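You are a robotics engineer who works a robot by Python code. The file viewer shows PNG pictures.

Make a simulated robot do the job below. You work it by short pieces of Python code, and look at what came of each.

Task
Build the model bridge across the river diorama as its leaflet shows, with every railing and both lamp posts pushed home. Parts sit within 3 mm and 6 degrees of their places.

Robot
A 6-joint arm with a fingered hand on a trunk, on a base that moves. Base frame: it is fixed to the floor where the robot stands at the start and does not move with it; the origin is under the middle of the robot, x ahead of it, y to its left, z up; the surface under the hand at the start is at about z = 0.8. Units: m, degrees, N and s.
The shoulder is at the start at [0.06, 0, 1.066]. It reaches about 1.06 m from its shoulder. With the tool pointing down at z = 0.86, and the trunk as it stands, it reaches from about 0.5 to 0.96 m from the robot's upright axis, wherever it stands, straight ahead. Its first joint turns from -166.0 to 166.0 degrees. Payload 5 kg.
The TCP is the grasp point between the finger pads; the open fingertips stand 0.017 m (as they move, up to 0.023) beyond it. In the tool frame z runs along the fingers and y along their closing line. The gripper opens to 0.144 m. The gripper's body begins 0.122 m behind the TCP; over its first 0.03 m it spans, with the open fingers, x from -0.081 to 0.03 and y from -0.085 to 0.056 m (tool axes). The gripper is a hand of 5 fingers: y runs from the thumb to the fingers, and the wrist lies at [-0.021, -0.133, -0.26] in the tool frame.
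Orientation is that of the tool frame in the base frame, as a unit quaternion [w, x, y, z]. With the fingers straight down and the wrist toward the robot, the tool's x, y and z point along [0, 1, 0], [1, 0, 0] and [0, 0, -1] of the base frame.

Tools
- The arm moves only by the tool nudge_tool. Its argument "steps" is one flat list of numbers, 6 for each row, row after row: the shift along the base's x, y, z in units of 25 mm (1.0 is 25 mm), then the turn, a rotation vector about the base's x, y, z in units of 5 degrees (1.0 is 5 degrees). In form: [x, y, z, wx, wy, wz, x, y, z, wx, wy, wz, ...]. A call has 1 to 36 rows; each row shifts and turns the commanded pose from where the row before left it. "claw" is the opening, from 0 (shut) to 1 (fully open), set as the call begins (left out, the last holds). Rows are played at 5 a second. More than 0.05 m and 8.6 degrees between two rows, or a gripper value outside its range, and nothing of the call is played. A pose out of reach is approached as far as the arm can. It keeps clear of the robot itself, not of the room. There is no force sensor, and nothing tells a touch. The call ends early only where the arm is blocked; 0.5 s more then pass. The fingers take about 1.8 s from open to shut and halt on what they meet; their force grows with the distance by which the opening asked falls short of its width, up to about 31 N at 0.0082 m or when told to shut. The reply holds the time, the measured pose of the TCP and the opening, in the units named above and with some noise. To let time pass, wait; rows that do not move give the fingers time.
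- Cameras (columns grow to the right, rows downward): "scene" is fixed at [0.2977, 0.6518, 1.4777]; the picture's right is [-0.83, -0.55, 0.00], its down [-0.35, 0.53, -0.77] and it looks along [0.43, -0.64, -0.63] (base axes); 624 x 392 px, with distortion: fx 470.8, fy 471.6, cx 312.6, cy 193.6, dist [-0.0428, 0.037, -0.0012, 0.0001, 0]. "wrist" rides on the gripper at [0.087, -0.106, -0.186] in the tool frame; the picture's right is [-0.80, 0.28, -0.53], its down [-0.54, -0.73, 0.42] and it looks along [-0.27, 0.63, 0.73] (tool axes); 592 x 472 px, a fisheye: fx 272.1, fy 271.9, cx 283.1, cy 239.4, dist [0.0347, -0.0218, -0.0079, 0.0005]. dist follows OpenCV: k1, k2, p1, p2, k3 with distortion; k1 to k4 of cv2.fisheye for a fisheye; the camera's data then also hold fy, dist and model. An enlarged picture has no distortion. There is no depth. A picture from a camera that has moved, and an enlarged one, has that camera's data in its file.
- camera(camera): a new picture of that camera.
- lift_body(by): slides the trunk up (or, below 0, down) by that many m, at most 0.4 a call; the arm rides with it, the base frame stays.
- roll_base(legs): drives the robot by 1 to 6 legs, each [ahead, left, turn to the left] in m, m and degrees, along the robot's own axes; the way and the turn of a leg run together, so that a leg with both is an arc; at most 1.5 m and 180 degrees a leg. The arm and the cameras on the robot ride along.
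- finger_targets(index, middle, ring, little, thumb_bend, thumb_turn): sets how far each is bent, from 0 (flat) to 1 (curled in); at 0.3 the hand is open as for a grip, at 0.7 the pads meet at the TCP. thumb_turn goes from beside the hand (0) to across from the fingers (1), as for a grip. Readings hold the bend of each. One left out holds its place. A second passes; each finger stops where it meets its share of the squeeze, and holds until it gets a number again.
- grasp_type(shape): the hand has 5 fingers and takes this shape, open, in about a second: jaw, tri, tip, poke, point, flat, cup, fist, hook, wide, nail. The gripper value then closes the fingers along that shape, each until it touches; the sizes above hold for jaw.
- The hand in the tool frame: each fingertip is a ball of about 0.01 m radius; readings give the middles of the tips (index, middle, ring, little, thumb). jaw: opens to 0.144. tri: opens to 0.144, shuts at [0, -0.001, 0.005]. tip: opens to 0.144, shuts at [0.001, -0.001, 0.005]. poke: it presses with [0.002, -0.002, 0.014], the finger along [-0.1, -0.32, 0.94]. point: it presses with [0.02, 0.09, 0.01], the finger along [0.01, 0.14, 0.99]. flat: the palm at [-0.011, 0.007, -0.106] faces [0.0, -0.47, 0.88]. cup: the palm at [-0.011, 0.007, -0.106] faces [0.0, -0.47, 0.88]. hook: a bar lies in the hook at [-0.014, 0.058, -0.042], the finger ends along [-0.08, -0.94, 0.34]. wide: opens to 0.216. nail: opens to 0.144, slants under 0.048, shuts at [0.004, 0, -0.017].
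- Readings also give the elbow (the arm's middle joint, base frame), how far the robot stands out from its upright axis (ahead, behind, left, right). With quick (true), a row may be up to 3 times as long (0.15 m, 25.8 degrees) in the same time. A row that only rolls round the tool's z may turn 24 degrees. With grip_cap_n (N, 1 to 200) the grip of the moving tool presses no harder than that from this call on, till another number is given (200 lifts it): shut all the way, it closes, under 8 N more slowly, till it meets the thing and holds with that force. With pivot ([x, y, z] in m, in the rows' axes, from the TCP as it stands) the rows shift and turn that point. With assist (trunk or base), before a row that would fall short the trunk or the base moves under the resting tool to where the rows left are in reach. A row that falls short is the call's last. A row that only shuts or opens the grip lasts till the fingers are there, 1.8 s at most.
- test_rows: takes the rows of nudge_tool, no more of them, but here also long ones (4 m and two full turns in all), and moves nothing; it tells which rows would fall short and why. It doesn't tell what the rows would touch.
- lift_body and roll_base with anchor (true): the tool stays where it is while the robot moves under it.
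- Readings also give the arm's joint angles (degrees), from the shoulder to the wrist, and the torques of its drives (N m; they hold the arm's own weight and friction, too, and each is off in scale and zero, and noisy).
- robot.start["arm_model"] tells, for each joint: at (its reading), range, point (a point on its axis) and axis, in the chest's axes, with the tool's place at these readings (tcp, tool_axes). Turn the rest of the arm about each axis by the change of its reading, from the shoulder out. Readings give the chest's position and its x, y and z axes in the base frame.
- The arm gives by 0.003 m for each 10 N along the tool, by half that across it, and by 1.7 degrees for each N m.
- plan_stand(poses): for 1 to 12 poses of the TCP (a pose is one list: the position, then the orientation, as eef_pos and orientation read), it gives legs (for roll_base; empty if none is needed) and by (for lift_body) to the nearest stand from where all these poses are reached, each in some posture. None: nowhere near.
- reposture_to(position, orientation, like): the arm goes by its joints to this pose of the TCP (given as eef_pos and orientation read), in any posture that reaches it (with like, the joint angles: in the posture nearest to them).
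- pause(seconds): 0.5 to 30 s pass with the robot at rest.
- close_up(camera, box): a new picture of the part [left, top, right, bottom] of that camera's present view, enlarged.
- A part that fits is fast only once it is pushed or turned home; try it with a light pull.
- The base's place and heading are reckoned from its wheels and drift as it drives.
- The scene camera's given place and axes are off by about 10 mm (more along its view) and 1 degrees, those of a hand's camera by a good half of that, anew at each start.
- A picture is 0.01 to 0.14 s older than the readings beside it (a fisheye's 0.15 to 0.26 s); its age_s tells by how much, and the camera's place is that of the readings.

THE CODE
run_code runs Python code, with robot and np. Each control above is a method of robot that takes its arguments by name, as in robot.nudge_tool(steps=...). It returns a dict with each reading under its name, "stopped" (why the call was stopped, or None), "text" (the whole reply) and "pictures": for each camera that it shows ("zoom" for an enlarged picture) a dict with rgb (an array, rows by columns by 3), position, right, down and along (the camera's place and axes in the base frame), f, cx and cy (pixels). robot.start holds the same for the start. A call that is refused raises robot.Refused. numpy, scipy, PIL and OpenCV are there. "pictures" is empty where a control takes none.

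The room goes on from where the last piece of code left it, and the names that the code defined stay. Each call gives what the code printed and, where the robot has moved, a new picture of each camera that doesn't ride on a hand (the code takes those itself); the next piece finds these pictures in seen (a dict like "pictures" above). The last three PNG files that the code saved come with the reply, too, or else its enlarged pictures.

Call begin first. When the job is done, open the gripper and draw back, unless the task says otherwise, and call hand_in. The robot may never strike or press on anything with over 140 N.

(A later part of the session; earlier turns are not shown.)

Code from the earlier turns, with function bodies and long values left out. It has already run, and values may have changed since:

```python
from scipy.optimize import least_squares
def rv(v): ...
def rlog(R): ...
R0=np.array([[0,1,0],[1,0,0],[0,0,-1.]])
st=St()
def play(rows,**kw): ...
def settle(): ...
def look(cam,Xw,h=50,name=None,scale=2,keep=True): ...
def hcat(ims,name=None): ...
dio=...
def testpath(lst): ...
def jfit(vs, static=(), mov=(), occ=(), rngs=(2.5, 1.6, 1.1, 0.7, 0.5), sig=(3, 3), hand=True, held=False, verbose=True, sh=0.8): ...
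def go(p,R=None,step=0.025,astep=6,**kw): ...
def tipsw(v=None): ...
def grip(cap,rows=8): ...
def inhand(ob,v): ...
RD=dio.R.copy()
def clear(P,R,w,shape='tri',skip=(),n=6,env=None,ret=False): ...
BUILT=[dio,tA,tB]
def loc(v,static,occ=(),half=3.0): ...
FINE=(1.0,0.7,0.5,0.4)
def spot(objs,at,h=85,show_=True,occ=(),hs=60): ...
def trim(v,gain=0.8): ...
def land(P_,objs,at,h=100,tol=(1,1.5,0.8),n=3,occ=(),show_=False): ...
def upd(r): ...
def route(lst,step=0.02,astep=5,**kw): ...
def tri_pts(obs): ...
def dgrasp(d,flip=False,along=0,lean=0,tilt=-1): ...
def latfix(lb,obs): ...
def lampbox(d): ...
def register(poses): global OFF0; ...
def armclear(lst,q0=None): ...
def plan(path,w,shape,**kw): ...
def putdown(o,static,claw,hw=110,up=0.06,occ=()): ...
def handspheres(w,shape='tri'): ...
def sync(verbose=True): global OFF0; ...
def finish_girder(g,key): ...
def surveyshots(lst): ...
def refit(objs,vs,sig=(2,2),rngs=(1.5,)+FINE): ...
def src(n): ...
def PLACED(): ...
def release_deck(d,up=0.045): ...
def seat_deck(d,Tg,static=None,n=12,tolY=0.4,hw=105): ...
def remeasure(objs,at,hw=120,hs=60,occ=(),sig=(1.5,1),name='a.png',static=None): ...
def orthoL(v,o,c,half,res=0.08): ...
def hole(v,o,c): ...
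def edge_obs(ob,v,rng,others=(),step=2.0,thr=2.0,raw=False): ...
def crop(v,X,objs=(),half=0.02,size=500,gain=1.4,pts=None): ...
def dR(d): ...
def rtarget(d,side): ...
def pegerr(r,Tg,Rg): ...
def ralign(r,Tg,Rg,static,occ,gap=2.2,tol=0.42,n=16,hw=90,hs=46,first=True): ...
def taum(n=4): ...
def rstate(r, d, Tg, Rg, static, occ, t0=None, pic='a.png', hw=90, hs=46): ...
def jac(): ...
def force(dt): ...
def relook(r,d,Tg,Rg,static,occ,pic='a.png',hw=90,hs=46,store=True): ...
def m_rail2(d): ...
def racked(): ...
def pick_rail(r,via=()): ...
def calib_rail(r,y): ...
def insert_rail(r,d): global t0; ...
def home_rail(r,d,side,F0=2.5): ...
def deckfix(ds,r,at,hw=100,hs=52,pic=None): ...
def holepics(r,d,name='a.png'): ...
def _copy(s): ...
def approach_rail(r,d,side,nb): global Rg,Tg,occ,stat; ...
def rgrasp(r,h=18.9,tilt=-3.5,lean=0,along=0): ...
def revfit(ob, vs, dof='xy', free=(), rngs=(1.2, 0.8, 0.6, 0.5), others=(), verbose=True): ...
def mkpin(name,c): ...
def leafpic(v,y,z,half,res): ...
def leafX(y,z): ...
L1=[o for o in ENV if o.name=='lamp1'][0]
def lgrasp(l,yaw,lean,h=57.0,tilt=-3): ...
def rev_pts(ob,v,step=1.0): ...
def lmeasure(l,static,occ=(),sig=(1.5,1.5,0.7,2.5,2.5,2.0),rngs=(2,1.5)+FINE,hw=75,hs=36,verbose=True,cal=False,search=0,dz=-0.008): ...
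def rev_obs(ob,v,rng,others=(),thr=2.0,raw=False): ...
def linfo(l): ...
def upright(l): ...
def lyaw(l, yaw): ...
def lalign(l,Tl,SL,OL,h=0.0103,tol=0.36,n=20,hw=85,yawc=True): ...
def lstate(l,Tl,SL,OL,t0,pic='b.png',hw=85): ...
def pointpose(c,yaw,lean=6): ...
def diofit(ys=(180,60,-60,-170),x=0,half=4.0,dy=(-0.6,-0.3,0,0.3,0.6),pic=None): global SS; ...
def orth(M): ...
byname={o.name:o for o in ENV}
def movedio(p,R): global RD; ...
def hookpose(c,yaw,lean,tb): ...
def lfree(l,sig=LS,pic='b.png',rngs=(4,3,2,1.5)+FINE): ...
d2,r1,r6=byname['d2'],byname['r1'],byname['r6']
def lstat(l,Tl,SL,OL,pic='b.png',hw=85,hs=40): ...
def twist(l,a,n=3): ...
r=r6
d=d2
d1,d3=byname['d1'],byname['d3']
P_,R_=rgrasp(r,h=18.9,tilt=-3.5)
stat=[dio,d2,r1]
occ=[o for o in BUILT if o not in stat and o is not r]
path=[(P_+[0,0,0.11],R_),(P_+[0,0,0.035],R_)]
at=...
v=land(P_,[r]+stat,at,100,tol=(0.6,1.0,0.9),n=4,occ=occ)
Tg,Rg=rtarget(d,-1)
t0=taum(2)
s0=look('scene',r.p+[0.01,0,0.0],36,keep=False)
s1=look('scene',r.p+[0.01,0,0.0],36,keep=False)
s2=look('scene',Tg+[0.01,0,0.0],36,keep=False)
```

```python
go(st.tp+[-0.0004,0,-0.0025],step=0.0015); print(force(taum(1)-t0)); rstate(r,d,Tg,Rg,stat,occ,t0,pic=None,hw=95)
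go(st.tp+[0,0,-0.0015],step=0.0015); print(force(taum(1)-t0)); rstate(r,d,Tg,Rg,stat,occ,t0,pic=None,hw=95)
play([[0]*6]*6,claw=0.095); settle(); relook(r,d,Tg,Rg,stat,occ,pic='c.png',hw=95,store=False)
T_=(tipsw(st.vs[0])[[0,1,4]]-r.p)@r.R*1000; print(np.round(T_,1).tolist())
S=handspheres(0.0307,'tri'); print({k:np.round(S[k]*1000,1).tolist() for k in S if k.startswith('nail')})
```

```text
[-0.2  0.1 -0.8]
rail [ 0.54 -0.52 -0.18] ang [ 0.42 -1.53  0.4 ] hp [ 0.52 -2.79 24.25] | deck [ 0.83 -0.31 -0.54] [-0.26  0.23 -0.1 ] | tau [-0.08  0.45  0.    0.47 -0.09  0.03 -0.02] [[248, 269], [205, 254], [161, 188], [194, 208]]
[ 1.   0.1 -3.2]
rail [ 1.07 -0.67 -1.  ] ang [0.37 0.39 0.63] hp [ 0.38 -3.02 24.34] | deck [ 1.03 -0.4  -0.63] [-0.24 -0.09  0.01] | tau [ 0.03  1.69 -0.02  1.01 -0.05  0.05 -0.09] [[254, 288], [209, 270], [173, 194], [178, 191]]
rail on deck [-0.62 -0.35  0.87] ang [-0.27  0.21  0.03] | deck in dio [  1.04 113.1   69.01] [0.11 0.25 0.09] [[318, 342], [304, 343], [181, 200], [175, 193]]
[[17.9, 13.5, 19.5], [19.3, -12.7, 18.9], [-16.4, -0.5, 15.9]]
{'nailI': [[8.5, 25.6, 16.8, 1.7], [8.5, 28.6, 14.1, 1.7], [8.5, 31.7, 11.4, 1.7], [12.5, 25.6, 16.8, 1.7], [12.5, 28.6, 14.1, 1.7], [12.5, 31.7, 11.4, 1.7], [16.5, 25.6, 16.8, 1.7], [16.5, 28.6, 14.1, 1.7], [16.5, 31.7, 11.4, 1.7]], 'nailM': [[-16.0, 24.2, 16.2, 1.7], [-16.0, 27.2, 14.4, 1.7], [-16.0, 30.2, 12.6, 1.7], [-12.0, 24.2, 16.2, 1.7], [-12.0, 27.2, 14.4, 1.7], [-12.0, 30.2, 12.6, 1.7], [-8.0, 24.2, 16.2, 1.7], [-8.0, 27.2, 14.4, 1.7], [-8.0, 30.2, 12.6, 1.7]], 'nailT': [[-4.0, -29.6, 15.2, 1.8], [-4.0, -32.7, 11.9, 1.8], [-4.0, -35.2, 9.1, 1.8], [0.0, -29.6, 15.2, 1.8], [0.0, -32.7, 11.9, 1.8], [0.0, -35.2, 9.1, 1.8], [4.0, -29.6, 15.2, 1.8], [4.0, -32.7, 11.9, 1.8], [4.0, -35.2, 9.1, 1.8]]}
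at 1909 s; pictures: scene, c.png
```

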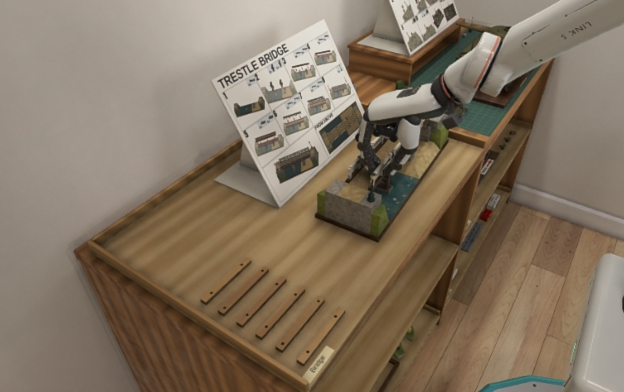

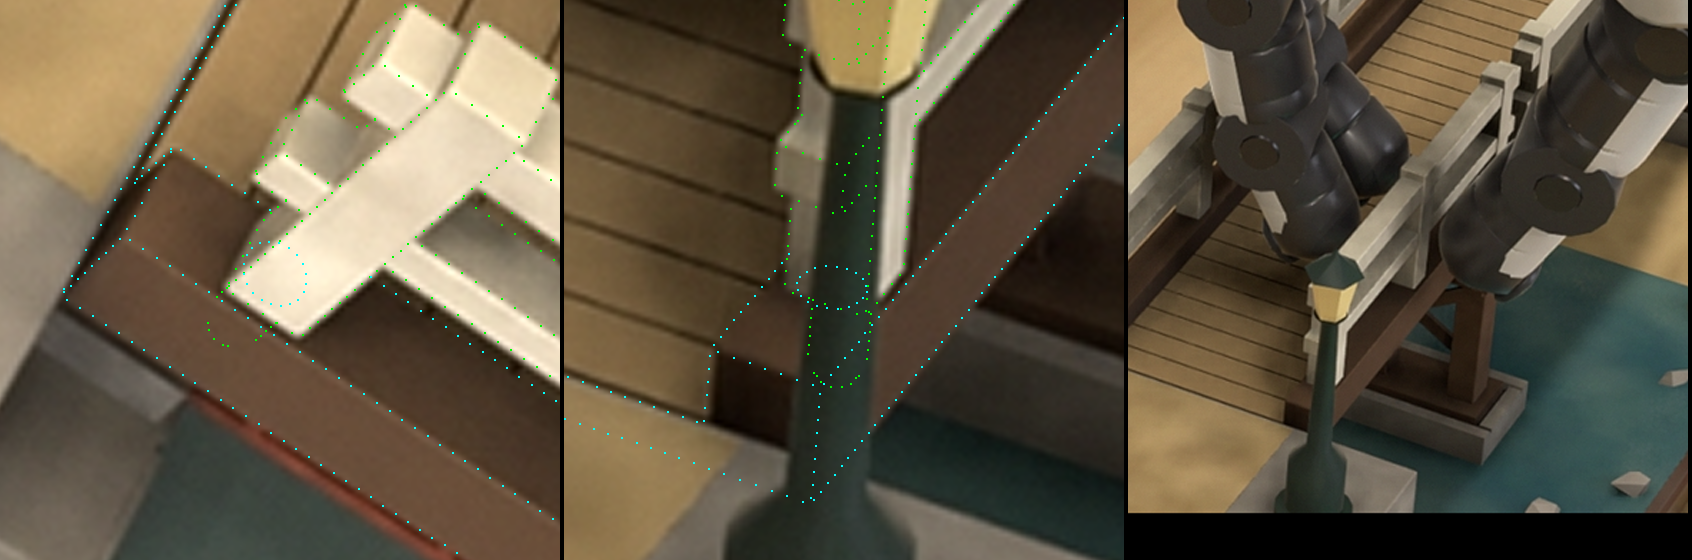

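```python
off=(T_[:2,0].mean()+T_[2,0]+0.7)/2; go(st.tp+[-np.clip(off,-1.5,1.5)/1000,0,0.004],step=0.004); go(st.tp+[0,0,0.034],step=0.005); settle()
play([[0]*6]*6,claw=0.187,grip_cap_n=200); settle(); print(st.w,st.tips[[0,1,4]].tolist())
def nails(v=None):
    T=st.tips[[0,1,4]]+np.array([[0,1.5,12.7],[0,0,12.9],[0,-3.5,13.4]])/1000
    return (st.p+T@st.R.T) if v is None else v['P']+T@v['RT'].T
def presspose(d,h=0.0):
    T=st.tips[[0,1,4]]+np.array([[0,1.5,12.7],[0,0,12.9],[0,-3.5,13.4]])/1000
    def pose(x): return x[:3], rv(x[3:])@RD@R0
    def res(x):
        P,R=pose(x); W=(P+T@R.T-d.p)@RD*1000
        return [W[:2,0].mean()+W[2,0], W[2,1], W[0,0]-W[1,0], W[0,2]-(15.64+27.3), W[1,2]-(15.64+27.3), W[2,2]-(15.64+29.3), x[5]*200]
    x=least_squares(res,np.r_[d.p+[0,0,0.06],0,0,0]).x; P,R=pose(x); print(np.round(np.degrees(x[3:]),1),np.round((P+T@R.T-d.p)@RD*1000,1).tolist()); return P+[0,0,h],R
P_,R_=presspose(d2); print(clear(P_,R_,0.027,'tri',n=5))
go(P_+[0,0,0.012],R_,step=0.008,astep=2); settle()
ALL=[dio,d2,r1,r6]; occ=[o for o in BUILT if o not in ALL]
v=spot(ALL,d2.p+[0,0.01,0.02],100,False,occ=occ); trim(v,0.6)
v=land(P_+[0,0,0.004],ALL,d2.p+[0,0.01,0.02],100,tol=(0.5,1.0,0.9),n=4,occ=occ)
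s=look('scene',d2.p+[0,0,0.04],36,keep=False); print(np.round((nails(v)-d2.p)@RD*1000,1).tolist())
hcat([crop(w,d2.p+[0,0,0.04],[],0.045,750,pts=nails(v)) for w in (v,s)],'a.png')
```

```text
0.0242 [[0.0136, 0.0232, 0.0062], [-0.0129, 0.0237, 0.0067], [0.0012, -0.025, 0.0047]]
[-1.5  0.9  0. ] [[26.8, 12.4, 42.9], [25.8, -14.1, 43.0], [-26.3, -0.0, 44.9]]
[(0.2, 'nailI', 'r1'), (1.2, 'nailT', 'r6'), (27.6, 'nailI', 'd2'), (34.4, 'middle', 'r2'), (39.1, 'nailI', 'g3')]
landed [ 1.05 -0.66  0.04] read [ 1.9 -0.7 -0.9] sd [0.09 0.06 0.15] {'dio:w': [300, 382], 'd2:w': [233, 304], 'r1:w': [217, 496], 'r6:w': [247, 410]}
landed [-0.31  0.13 -1.12] read [-2.   0.   0.1] sd [0.1  0.06 0.16] {'dio:w': [254, 330], 'd2:w': [229, 311], 'r1:w': [203, 467], 'r6:w': [167, 334]}
landed [-0.2  -0.81  0.65] read [-0.7 -0.7  0.3] sd [0.1  0.06 0.16] {'dio:w': [253, 332], 'd2:w': [227, 309], 'r1:w': [210, 469], 'r6:w': [154, 349]}
[[26.7, 12.3, 48.2], [26.7, -14.3, 48.5], [-26.0, -2.0, 48.7]]
at 1920 s; pictures: scene, a.png
```

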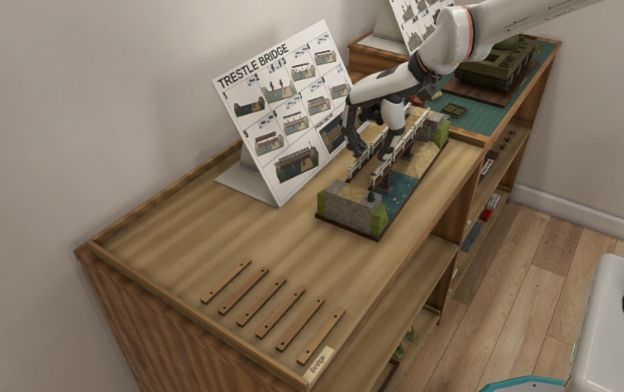

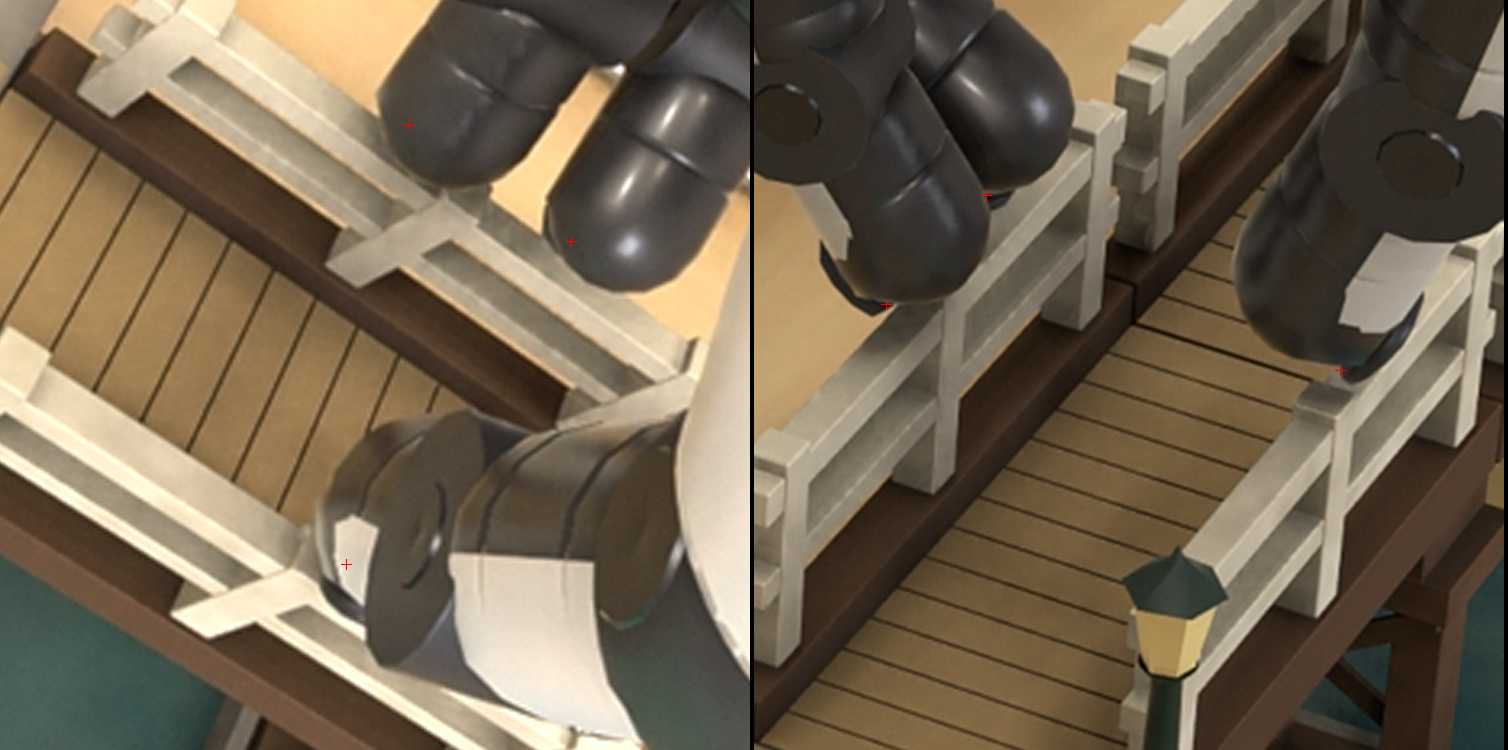

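```python
play([[0]*6]*6,claw=0.160); settle(); print(st.w,st.tips[[0,1,4]].tolist())
c=nails().mean(0); Q=rv(RD@[0,np.radians(1.6),0]); go(c+Q@(st.tp-c)+[0,0.001,0],Q@st.tR,step=0.002,astep=2); settle()
def pstate(d,rs,pic='a.png',t0=None,n=1):
    F=None if t0 is None else force(taum(n)-t0)
    at=d.p+[0,0.01,0.02]; oc=[o for o in BUILT if o not in [dio,d]+rs]
    v=look('wrist',at,100,keep=False); s=look('scene',d.p+[0,0,0.03],42,keep=False); loc(v,[dio,d]+rs,oc); cs=[o.copy() for o in [d]+rs]
    f=jfit([v,s],[dio],cs,oc,(1.5,)+FINE,sig=(0.8,0.8,0.5,0.7,2,0.7),verbose=False)
    print('F',F,'nails',np.round((nails(v)-d.p)@RD*1000,1).tolist()); print('   ',[(c.name,np.round((c.p-o.p)@RD*1000,1).tolist(),np.round(np.degrees(rlog(c.R@RD.T)),1).tolist()) for c,o in zip(cs,[d]+rs)])
    if pic: hcat([crop(w,d.p+[0,0,0.036],[],0.045,750) for w in (v,s)],pic)
    st.cs=cs; st.N=(nails(v)-d.p)@RD*1000; return F
t0=taum(2); pstate(d2,[r1,r6],None,t0)
go(st.tp+[-(st.N[:2,0].mean()+st.N[2,0])/2000*0.8,0,-0.0038],step=0.002); pstate(d2,[r1,r6],'a.png',t0)
```

```text
0.0218 [[0.0127, 0.0224, 0.0064], [-0.0131, 0.022, 0.0051], [-0.0007, -0.0237, 0.0055]]
F [ 0.1 -0.1 -0.1] nails [[26.0, 12.3, 46.9], [25.0, -13.5, 49.0], [-24.6, -2.9, 48.5]]
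    [('d2', [0.3, 0.1, -0.0], [0.1, 0.6, 0.1]), ('r1', [0.7, 0.2, -0.0], [0.1, 0.6, 0.1]), ('r6', [-0.2, 0.3, 0.1], [0.1, 0.9, 0.2])]
F [ 0.3  0.2 -1.5] nails [[25.7, 13.2, 44.6], [24.8, -12.6, 46.6], [-24.9, -2.1, 46.1]]
    [('d2', [0.5, 0.2, -0.0], [0.3, 0.5, 0.1]), ('r1', [0.8, 0.2, 0.1], [0.1, 0.5, 0.0]), ('r6', [-0.1, 0.3, 0.2], [0.0, 1.6, 0.1])]
at 1926 s; pictures: scene, a.png
```

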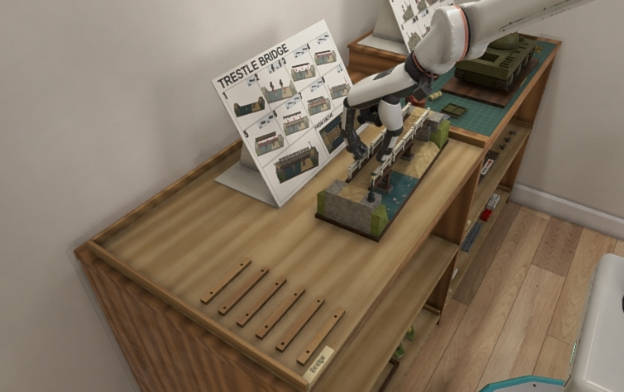

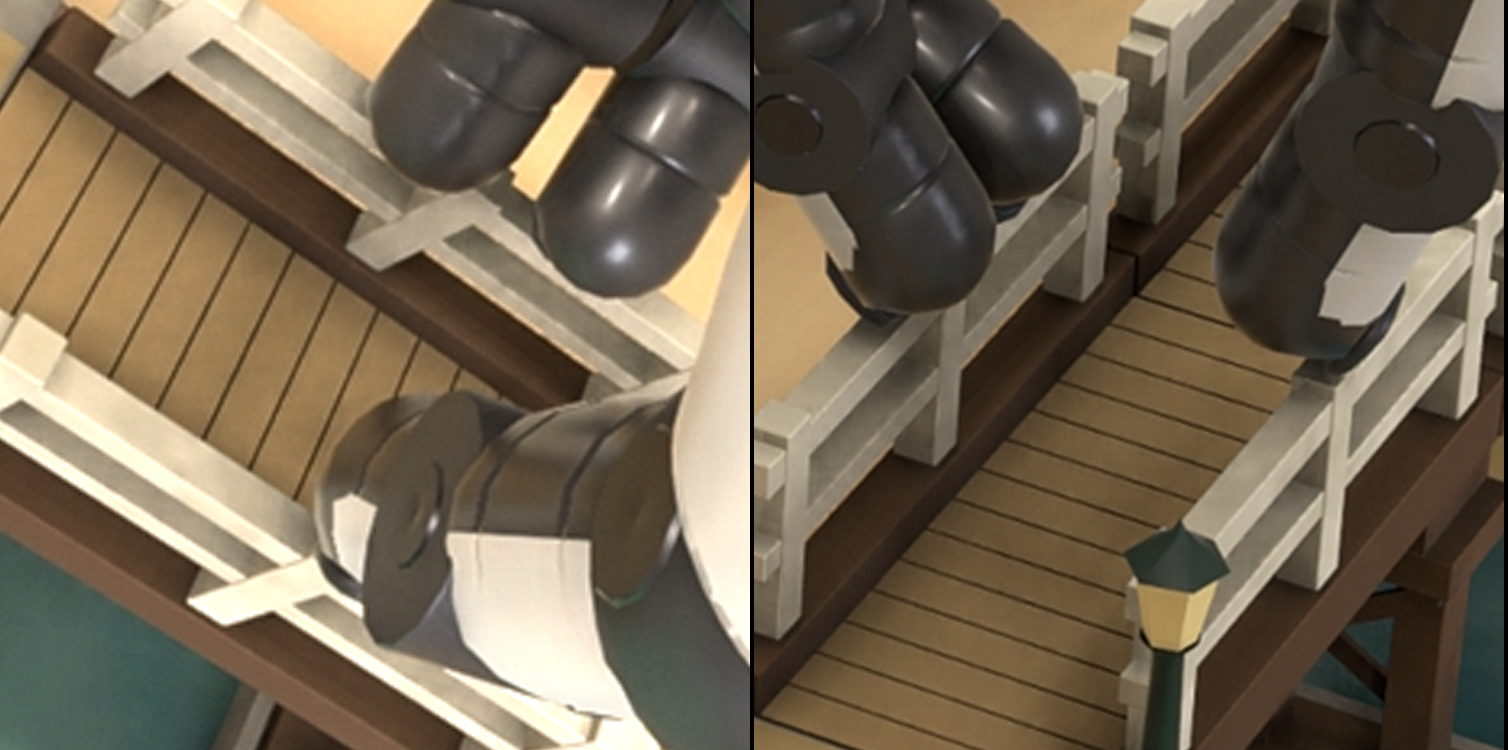

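```python
def press2(d,rs,Fmax,n=10,dz=0.0015):
    for i in range(n):
        ex=(st.N[:2,0].mean()+st.N[2,0])/2-((st.cs[0].p-d.p)@RD)[0]*1000*0.5
        go(st.tp+[-np.clip(ex*0.5,-0.4,0.4)/1000,0,-dz],step=0.002); F=pstate(d,rs,'a.png',t0)
        A=[np.degrees(rlog(c.R@RD.T)) for c in st.cs]
        if -F[2]>Fmax or abs(A[0][1])>2 or max(abs(a[1]) for a in A[1:])>4.5 or np.hypot(*F[:2])>4: break
press2(d2,[r1,r6],10,n=4)
```

```text
F [ 0.8 -0.6 -3.5] nails [[25.3, 12.9, 44.0], [24.4, -12.9, 46.0], [-23.8, -0.7, 46.6]]
    [('d2', [0.4, 0.2, 0.1], [0.2, 0.4, 0.1]), ('r1', [0.7, 0.1, 0.3], [0.1, 0.3, 0.1]), ('r6', [-0.0, 0.2, 0.2], [0.1, 1.0, -0.0])]
F [ 1.6 -0.2 -6.2] nails [[25.1, 13.0, 44.0], [24.2, -12.8, 46.0], [-24.0, -0.6, 46.6]]
    [('d2', [0.5, 0.2, 0.1], [0.3, 0.0, 0.1]), ('r1', [0.6, 0.1, 0.4], [0.2, 0.1, 0.0]), ('r6', [-0.1, 0.2, 0.1], [0.1, 0.4, 0.1])]
F [  3.   -0.7 -10.2] nails [[26.2, 12.8, 43.3], [25.2, -13.0, 45.3], [-22.9, -0.7, 46.1]]
    [('d2', [0.6, 0.1, 0.0], [0.3, 0.4, 0.1]), ('r1', [0.8, 0.0, 0.2], [0.2, 0.2, 0.1]), ('r6', [0.1, 0.2, 0.1], [0.1, 1.0, -0.0])]
at 1929 s; pictures: scene, a.png
```

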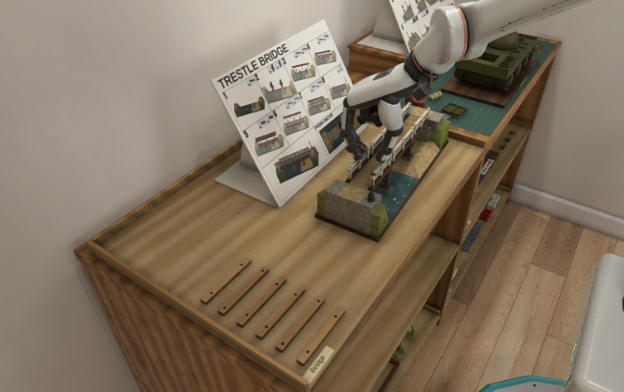

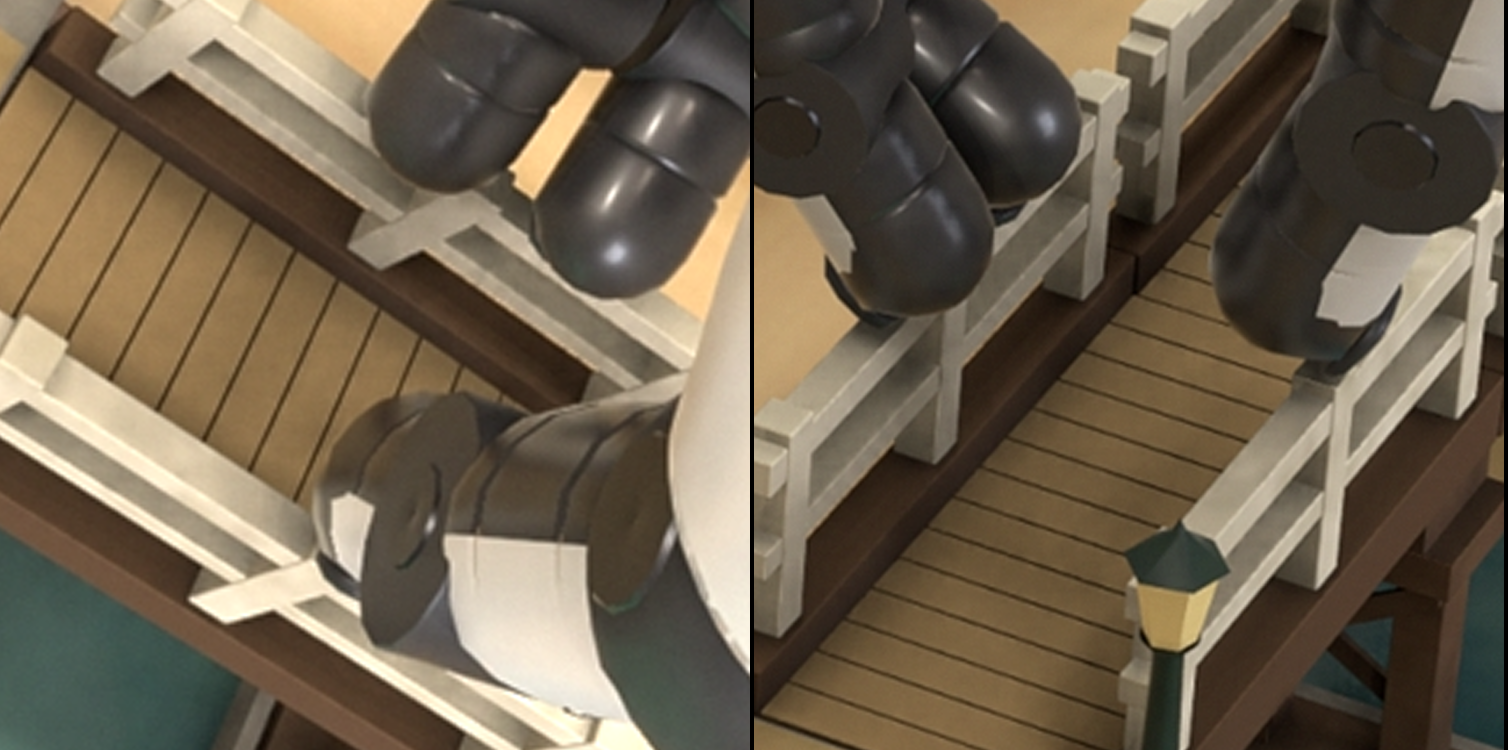

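```python
def press2(d,rs,Fmax,n=10,dz=0.0018,Fx=0):
    for i in range(n):
        go(st.tp+[-np.clip(0.5+(Fx-0.5)*0.3,-0.3,1.3)/1000,0,-dz],step=0.002); F=pstate(d,rs,'a.png',t0); Fx=F[0]
        A=[np.degrees(rlog(c.R@RD.T)) for c in st.cs]
        if -F[2]>Fmax or abs(A[0][1])>2 or max(abs(a[1]) for a in A[1:])>4.0 or np.hypot(*F[:2])>4.5: break
press2(d2,[r1,r6],29,n=7,Fx=3)
```

```text
F [  3.5   0.1 -11.8] nails [[24.1, 12.0, 44.2], [23.9, -12.9, 45.5], [-23.9, -1.2, 46.4]]
    [('d2', [0.4, 0.1, 0.1], [0.1, 0.6, -0.0]), ('r1', [0.5, -0.4, 0.2], [0.2, -1.6, 0.1]), ('r6', [0.2, 0.1, 0.0], [0.1, 1.0, 0.0])]
F [  3.2  -0.2 -14.9] nails [[22.6, 12.1, 44.5], [22.9, -13.1, 45.5], [-25.0, -1.3, 46.3]]
    [('d2', [0.6, 0.1, 0.3], [0.2, -0.2, 0.1]), ('r1', [0.4, -0.5, 0.6], [0.3, -3.9, 0.1]), ('r6', [-0.0, 0.2, 0.0], [0.1, -0.0, 0.1])]
F [  3.1  -1.2 -17.4] nails [[23.0, 12.9, 44.0], [22.5, -13.0, 45.2], [-25.4, -1.2, 45.9]]
    [('d2', [0.5, 0.1, 0.2], [0.2, -0.0, 0.1]), ('r1', [0.5, -0.6, 0.3], [0.3, -3.2, 0.0]), ('r6', [-0.1, 0.2, 0.1], [0.2, -2.1, 0.1])]
F [  4.   -2.4 -21.8] nails [[21.3, 11.8, 44.8], [21.1, -13.4, 45.1], [-28.1, -1.4, 46.4]]
    [('d2', [0.3, 0.1, 0.5], [0.1, -0.8, 0.0]), ('r1', [-0.1, -0.8, -0.3], [0.3, -2.8, 0.1]), ('r6', [-0.1, 0.1, 0.1], [0.0, 0.4, 0.6])]
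at 1934 s; pictures: scene, a.png
```

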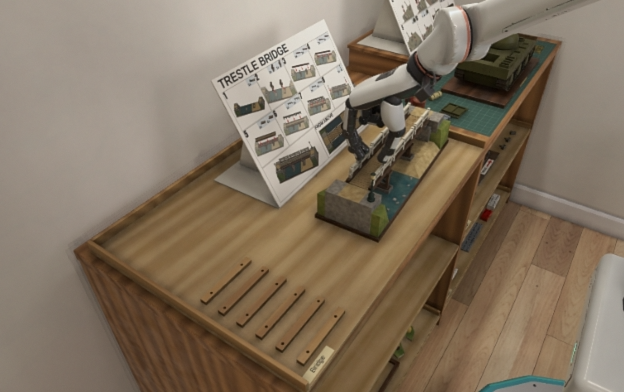

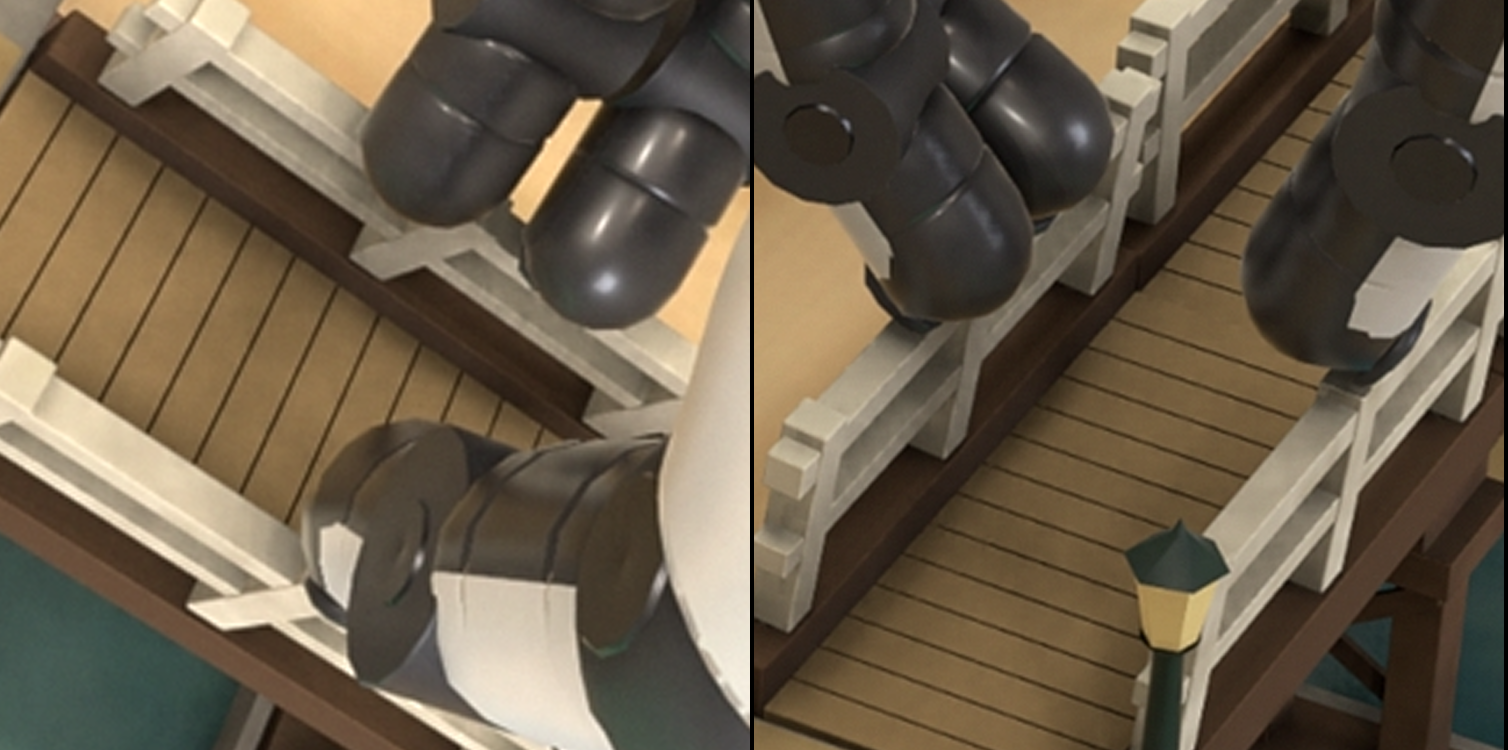

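```python
for i in range(4): go(st.tp+[0.00125,0,0.0018],step=0.002)
pstate(d2,[r1,r6],None,t0)
go(st.tp+[0.0003,0,0.0045],step=0.0015); go(st.tp+[0,0,0.004],step=0.002); go(st.tp+[0,0,0.025],step=0.008); settle(); pstate(d2,[r1,r6],'a.png',t0)
```

```text
F [  2.4  -0.4 -10.3] nails [[24.7, 11.6, 44.7], [24.6, -12.9, 45.5], [-24.0, -1.0, 46.7]]
    [('d2', [0.4, 0.2, 0.3], [0.2, 0.0, 0.1]), ('r1', [0.8, -0.3, 0.7], [0.2, 0.1, 0.1]), ('r6', [-0.1, 0.2, 0.2], [0.2, 0.1, 0.1])]
F [ 0.8 -0.  -0.4] nails [[24.4, 12.0, 73.1], [24.8, -12.9, 74.9], [-23.9, -1.0, 75.9]]
    [('d2', [0.4, 0.2, 0.1], [0.1, 0.7, 0.2]), ('r1', [1.1, 0.1, -0.0], [0.1, -0.0, 0.0]), ('r6', [0.1, 0.2, 0.2], [0.1, 0.5, 0.1])]
at 1942 s; pictures: scene, a.png
```

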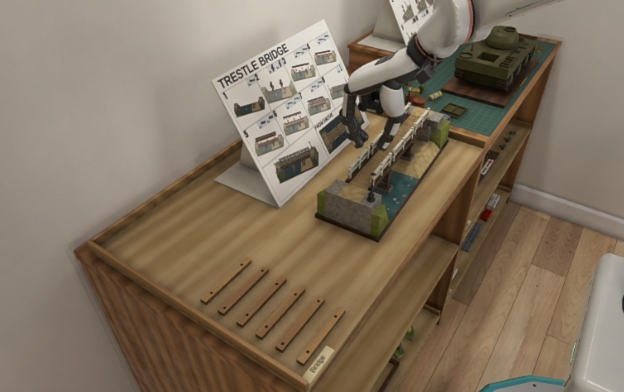

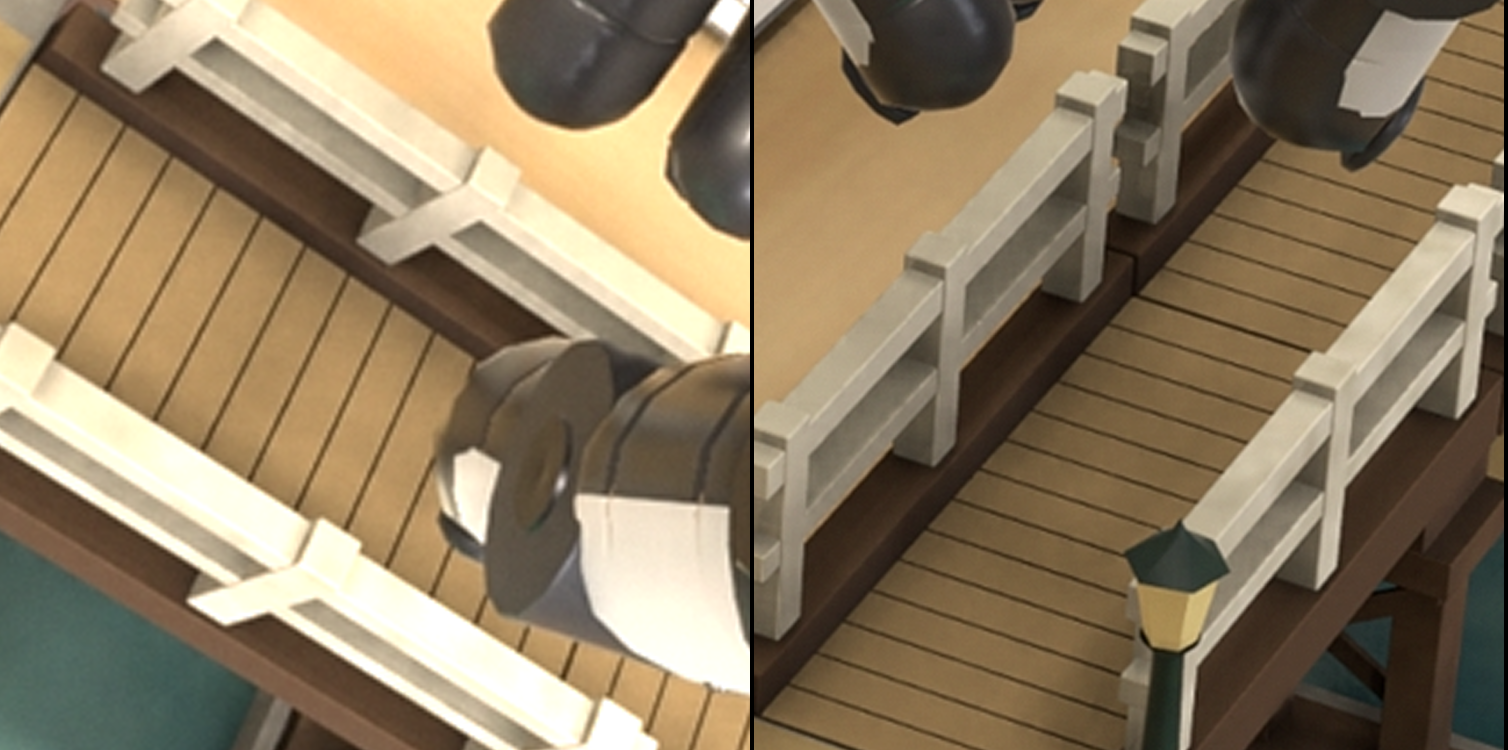

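```python
go(st.tp+[0,0,0.06],step=0.015); upd(robot.grasp_type(shape='tip')); play([[0]*6]*6,claw=0.16,grip_cap_n=3); sync()
for yaw in (-45,-28,-10,10,31):
    for lean in (0,-15):
        P,R=lgrasp(L1,yaw,lean,53.5); path=[([0.62,-0.25,1.03],R),(P+[0,0,0.07],R),(P,R)]
        print(yaw,lean,clear(P,R,0.024,'tip',skip=[L1],n=2),armclear(path)[-1][2],testpath(path)[:22])
```

```text
sync: cmd - my target [-0.8 -0.8 -0. ]
-45 0 [(10.1, 'nailT', 'r3'), (34.6, 'nailT', 'd3')] [30, 28, 89, -30, 29, 25] every row is in reach

-45 -15 [(11.2, 'nailT', 'r3'), (34.4, 'nailT', 'd3')] [24, 32, 84, -56, 43, 35] every row is in reach

-28 0 [(14.3, 'nailT', 'r3'), (35.7, 'nailT', 'd3')] [34, 29, 89, 4, 27, -21] every row is in reach

-28 -15 [(16.3, 'thumb', 'r3'), (36.0, 'nailT', 'd3')] [28, 29, 90, -38, 28, 13] every row is in reach

-10 0 [(21.1, 'nailT', 'r3'), (37.3, 'thumb', 'diox')] [38, 32, 84, 25, 38, -62] every row is in reach

-10 -15 [(21.1, 'thumb', 'r3'), (36.9, 'nailT', 'diox')] [32, 28, 91, 4, 22, -40] every row is in reach

10 0 [(27.5, 'thumb', 'r3'), (37.3, 'thumb', 'diox')] [42, 38, 73, 27, 57, -90] every row is in reach

10 -15 [(27.2, 'thumb', 'r3'), (37.1, 'nailT', 'diox')] [37, 30, 87, 32, 35, -91] every row is in reach

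31 0 [(30.8, 'index', 'r3'), (37.0, 'thumb', 'diox')] [43, 48, 57, 19, 81, -111] every row is in reach

31 -15 [(30.9, 'index', 'r3'), (36.6, 'nailT', 'diox')] [41, 36, 78, 32, 57, -119] every row is in reach
at 1948 s; pictures: scene
```

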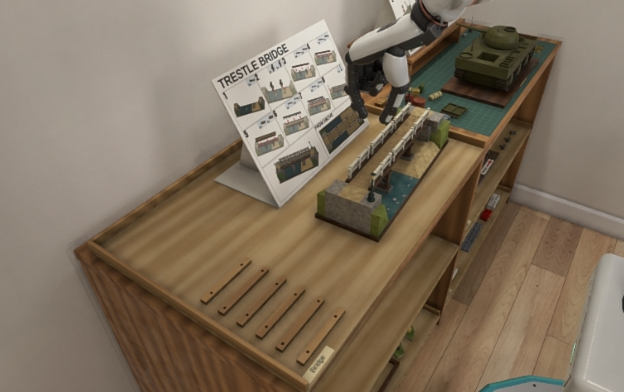

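```python
P,R=lgrasp(L1,10,0,53.5); path=[([0.62,-0.25,1.03],R),(P+[0,0,0.08],R),(P+[0,0,0.04],R)]
if plan(path,0.024,'tip'): route(path,step=0.02,astep=3)
settle(); r3,r4=byname['r3'],byname['r4']; SR=[dio,d3,r3,r4]; OR=[byname[n] for n in ('d1','r2','r5')]
L1.usecap=False; Tr=dio.w([40,-190,79.7]); lstat(L1,Tr,SR,OR,pic=None,hw=95,hs=30)
L1.usecap=True; vv,ss=lstat(L1,Tr,SR,OR,hw=95,hs=30)
```

```text
hand [(87.8, 'nailI', 'r1'), (54.4, 'nailT', 'lamp1'), (18.6, 'thumb', 'lamp1')]
arm [((372, 'leaflet'), 0.0, [35, 14, 98, 26, 53, -82]), ((330, 'leaflet'), 0.0, [42, 35, 67, 19, 66, -85]), ((310, 'leaflet'), 0.0, [42, 37, 71, 23, 61, -87])]
every row is in reach
foot [ 0.11 -0.17 -0.01] tilt [ 0.21 -0.2 ] yaw rel -0.0 [ 0.1   0.12  0.24  0.28  0.25 15.  ] [[131, 150], [78, 122]]
foot [ 0.22 -0.24 -0.57] tilt [ 0.05 -0.08] yaw rel 6.4 [0.09 0.11 0.15 0.23 0.2  3.9 ] [[121, 144], [98, 154]]
at 1954 s; pictures: scene, b.png
```

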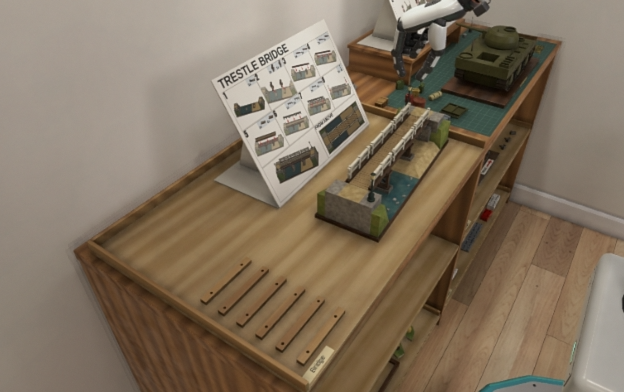

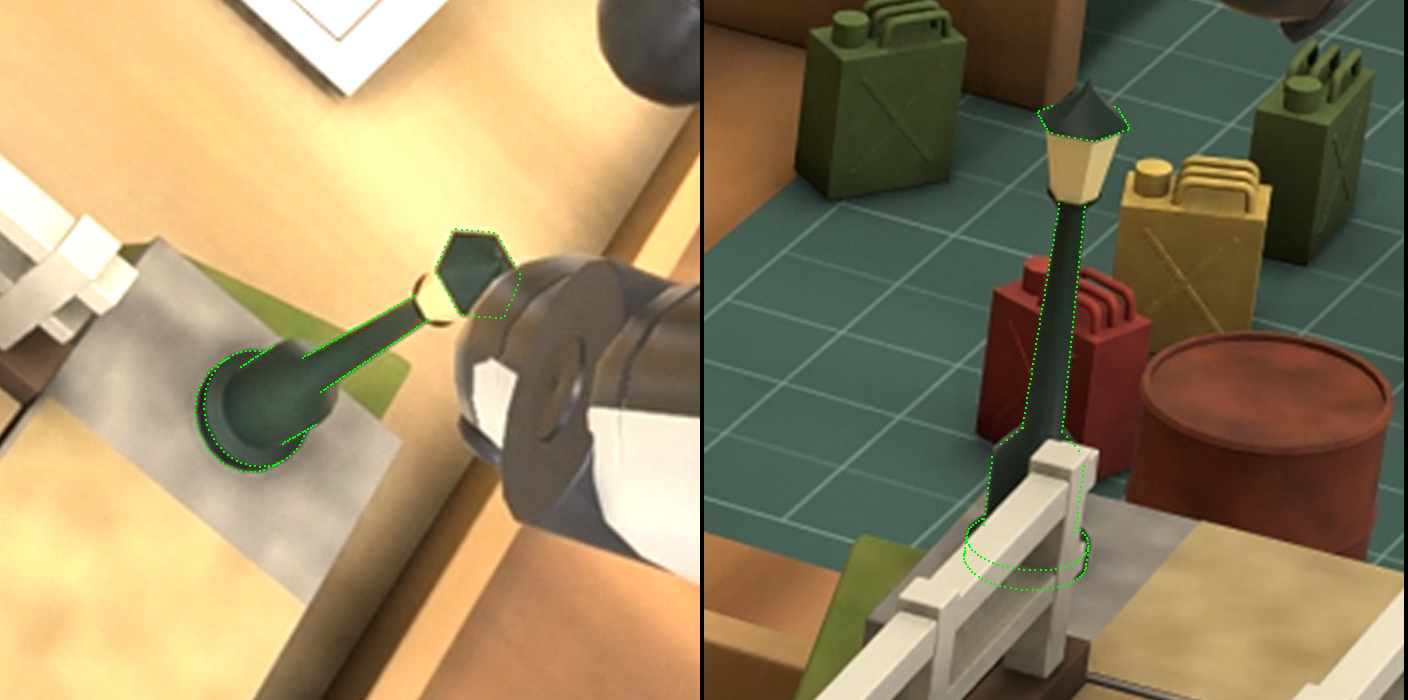

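```python
L1.p[2]=Tr[2]
P,R=lgrasp(L1,10,0,53.5); at=L1.p+[-0.01,0.02,0.02]
go(P+[0,0,0.025],R,step=0.008); settle(); v=spot(SR+[L1],at,95,False,occ=OR); trim(v,0.6)
v=land(P,SR+[L1],at,h=95,tol=(0.6,0.6,0.8),occ=OR,show_=False,n=7)
e=v['RT'].T@(L1.w([0,0,53.5])-v['P'])*1000; print(st.w, st.tips[[0,4]], np.round(e,2))
if abs(e[0]-0.7)<1.0 and abs(e[1]+1)<1.2:
    t0=taum(2); grip(3,rows=12); print(force(taum(1)-t0)); lstat(L1,Tr,SR,OR,pic='a.png',hw=95,hs=30)
    for i in range(2):
        go(st.tp+[0,0,0.0012],step=0.002); print('F',force(taum(2)-t0),st.tips[[0,4]].tolist()); lstat(L1,Tr,SR,OR,hw=95,hs=30)
```

```text
landed [1.74 0.49 0.22] read [1.7 0.7 0. ] sd [0.08 0.07 0.15] {'dio:w': [92, 159], 'd3:w': [164, 241], 'r3:w': [481, 533], 'r4:w': [329, 482], 'lamp1:w': [128, 150]}
landed [-0.47 -1.11  1.35] read [-0.2 -1.1  0.2] sd [0.07 0.05 0.14] {'dio:w': [73, 126], 'd3:w': [191, 259], 'r3:w': [539, 593], 'r4:w': [274, 400], 'lamp1:w': [137, 167]}
landed [-0.2   0.41 -0.24] read [-0.6  0.6 -0.5] sd [0.07 0.05 0.14] {'dio:w': [72, 127], 'd3:w': [183, 256], 'r3:w': [546, 593], 'r4:w': [277, 398], 'lamp1:w': [122, 148]}
0.0236 [[ 0.0006  0.0207  0.0056]
 [-0.0005 -0.0222  0.0048]] [ 0.04 -0.99  4.74]
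width 0.0016 tips [[0.0023, 0.0091, 0.0061], [-0.0115, -0.004, -0.0755], [0.0002, -0.0142, 0.0038]]
[-2.4 -0.5  1.2]
foot [ 0.1  -0.11 -0.12] tilt [-0.54  0.33] yaw rel 2.9 [0.12 0.19 0.2  0.27 0.2  5.82] [[84, 115], [88, 139]]
F [-2.7 -1.2  2. ] [[0.0023, 0.0091, 0.0061], [0.0002, -0.0142, 0.0038]]
foot [ 0.07 -0.11 -0.06] tilt [-0.54  0.24] yaw rel 1.9 [0.11 0.19 0.2  0.27 0.2  5.97] [[81, 114], [88, 142]]
F [-3.3 -0.7  3. ] [[0.0023, 0.0091, 0.0061], [0.0002, -0.0142, 0.0038]]
foot [ 0.02 -0.09 -0.03] tilt [-0.72  0.36] yaw rel 1.5 [0.12 0.19 0.2  0.27 0.21 5.98] [[79, 112], [87, 142]]
at 1968 s; pictures: scene, a.png, b.png
```

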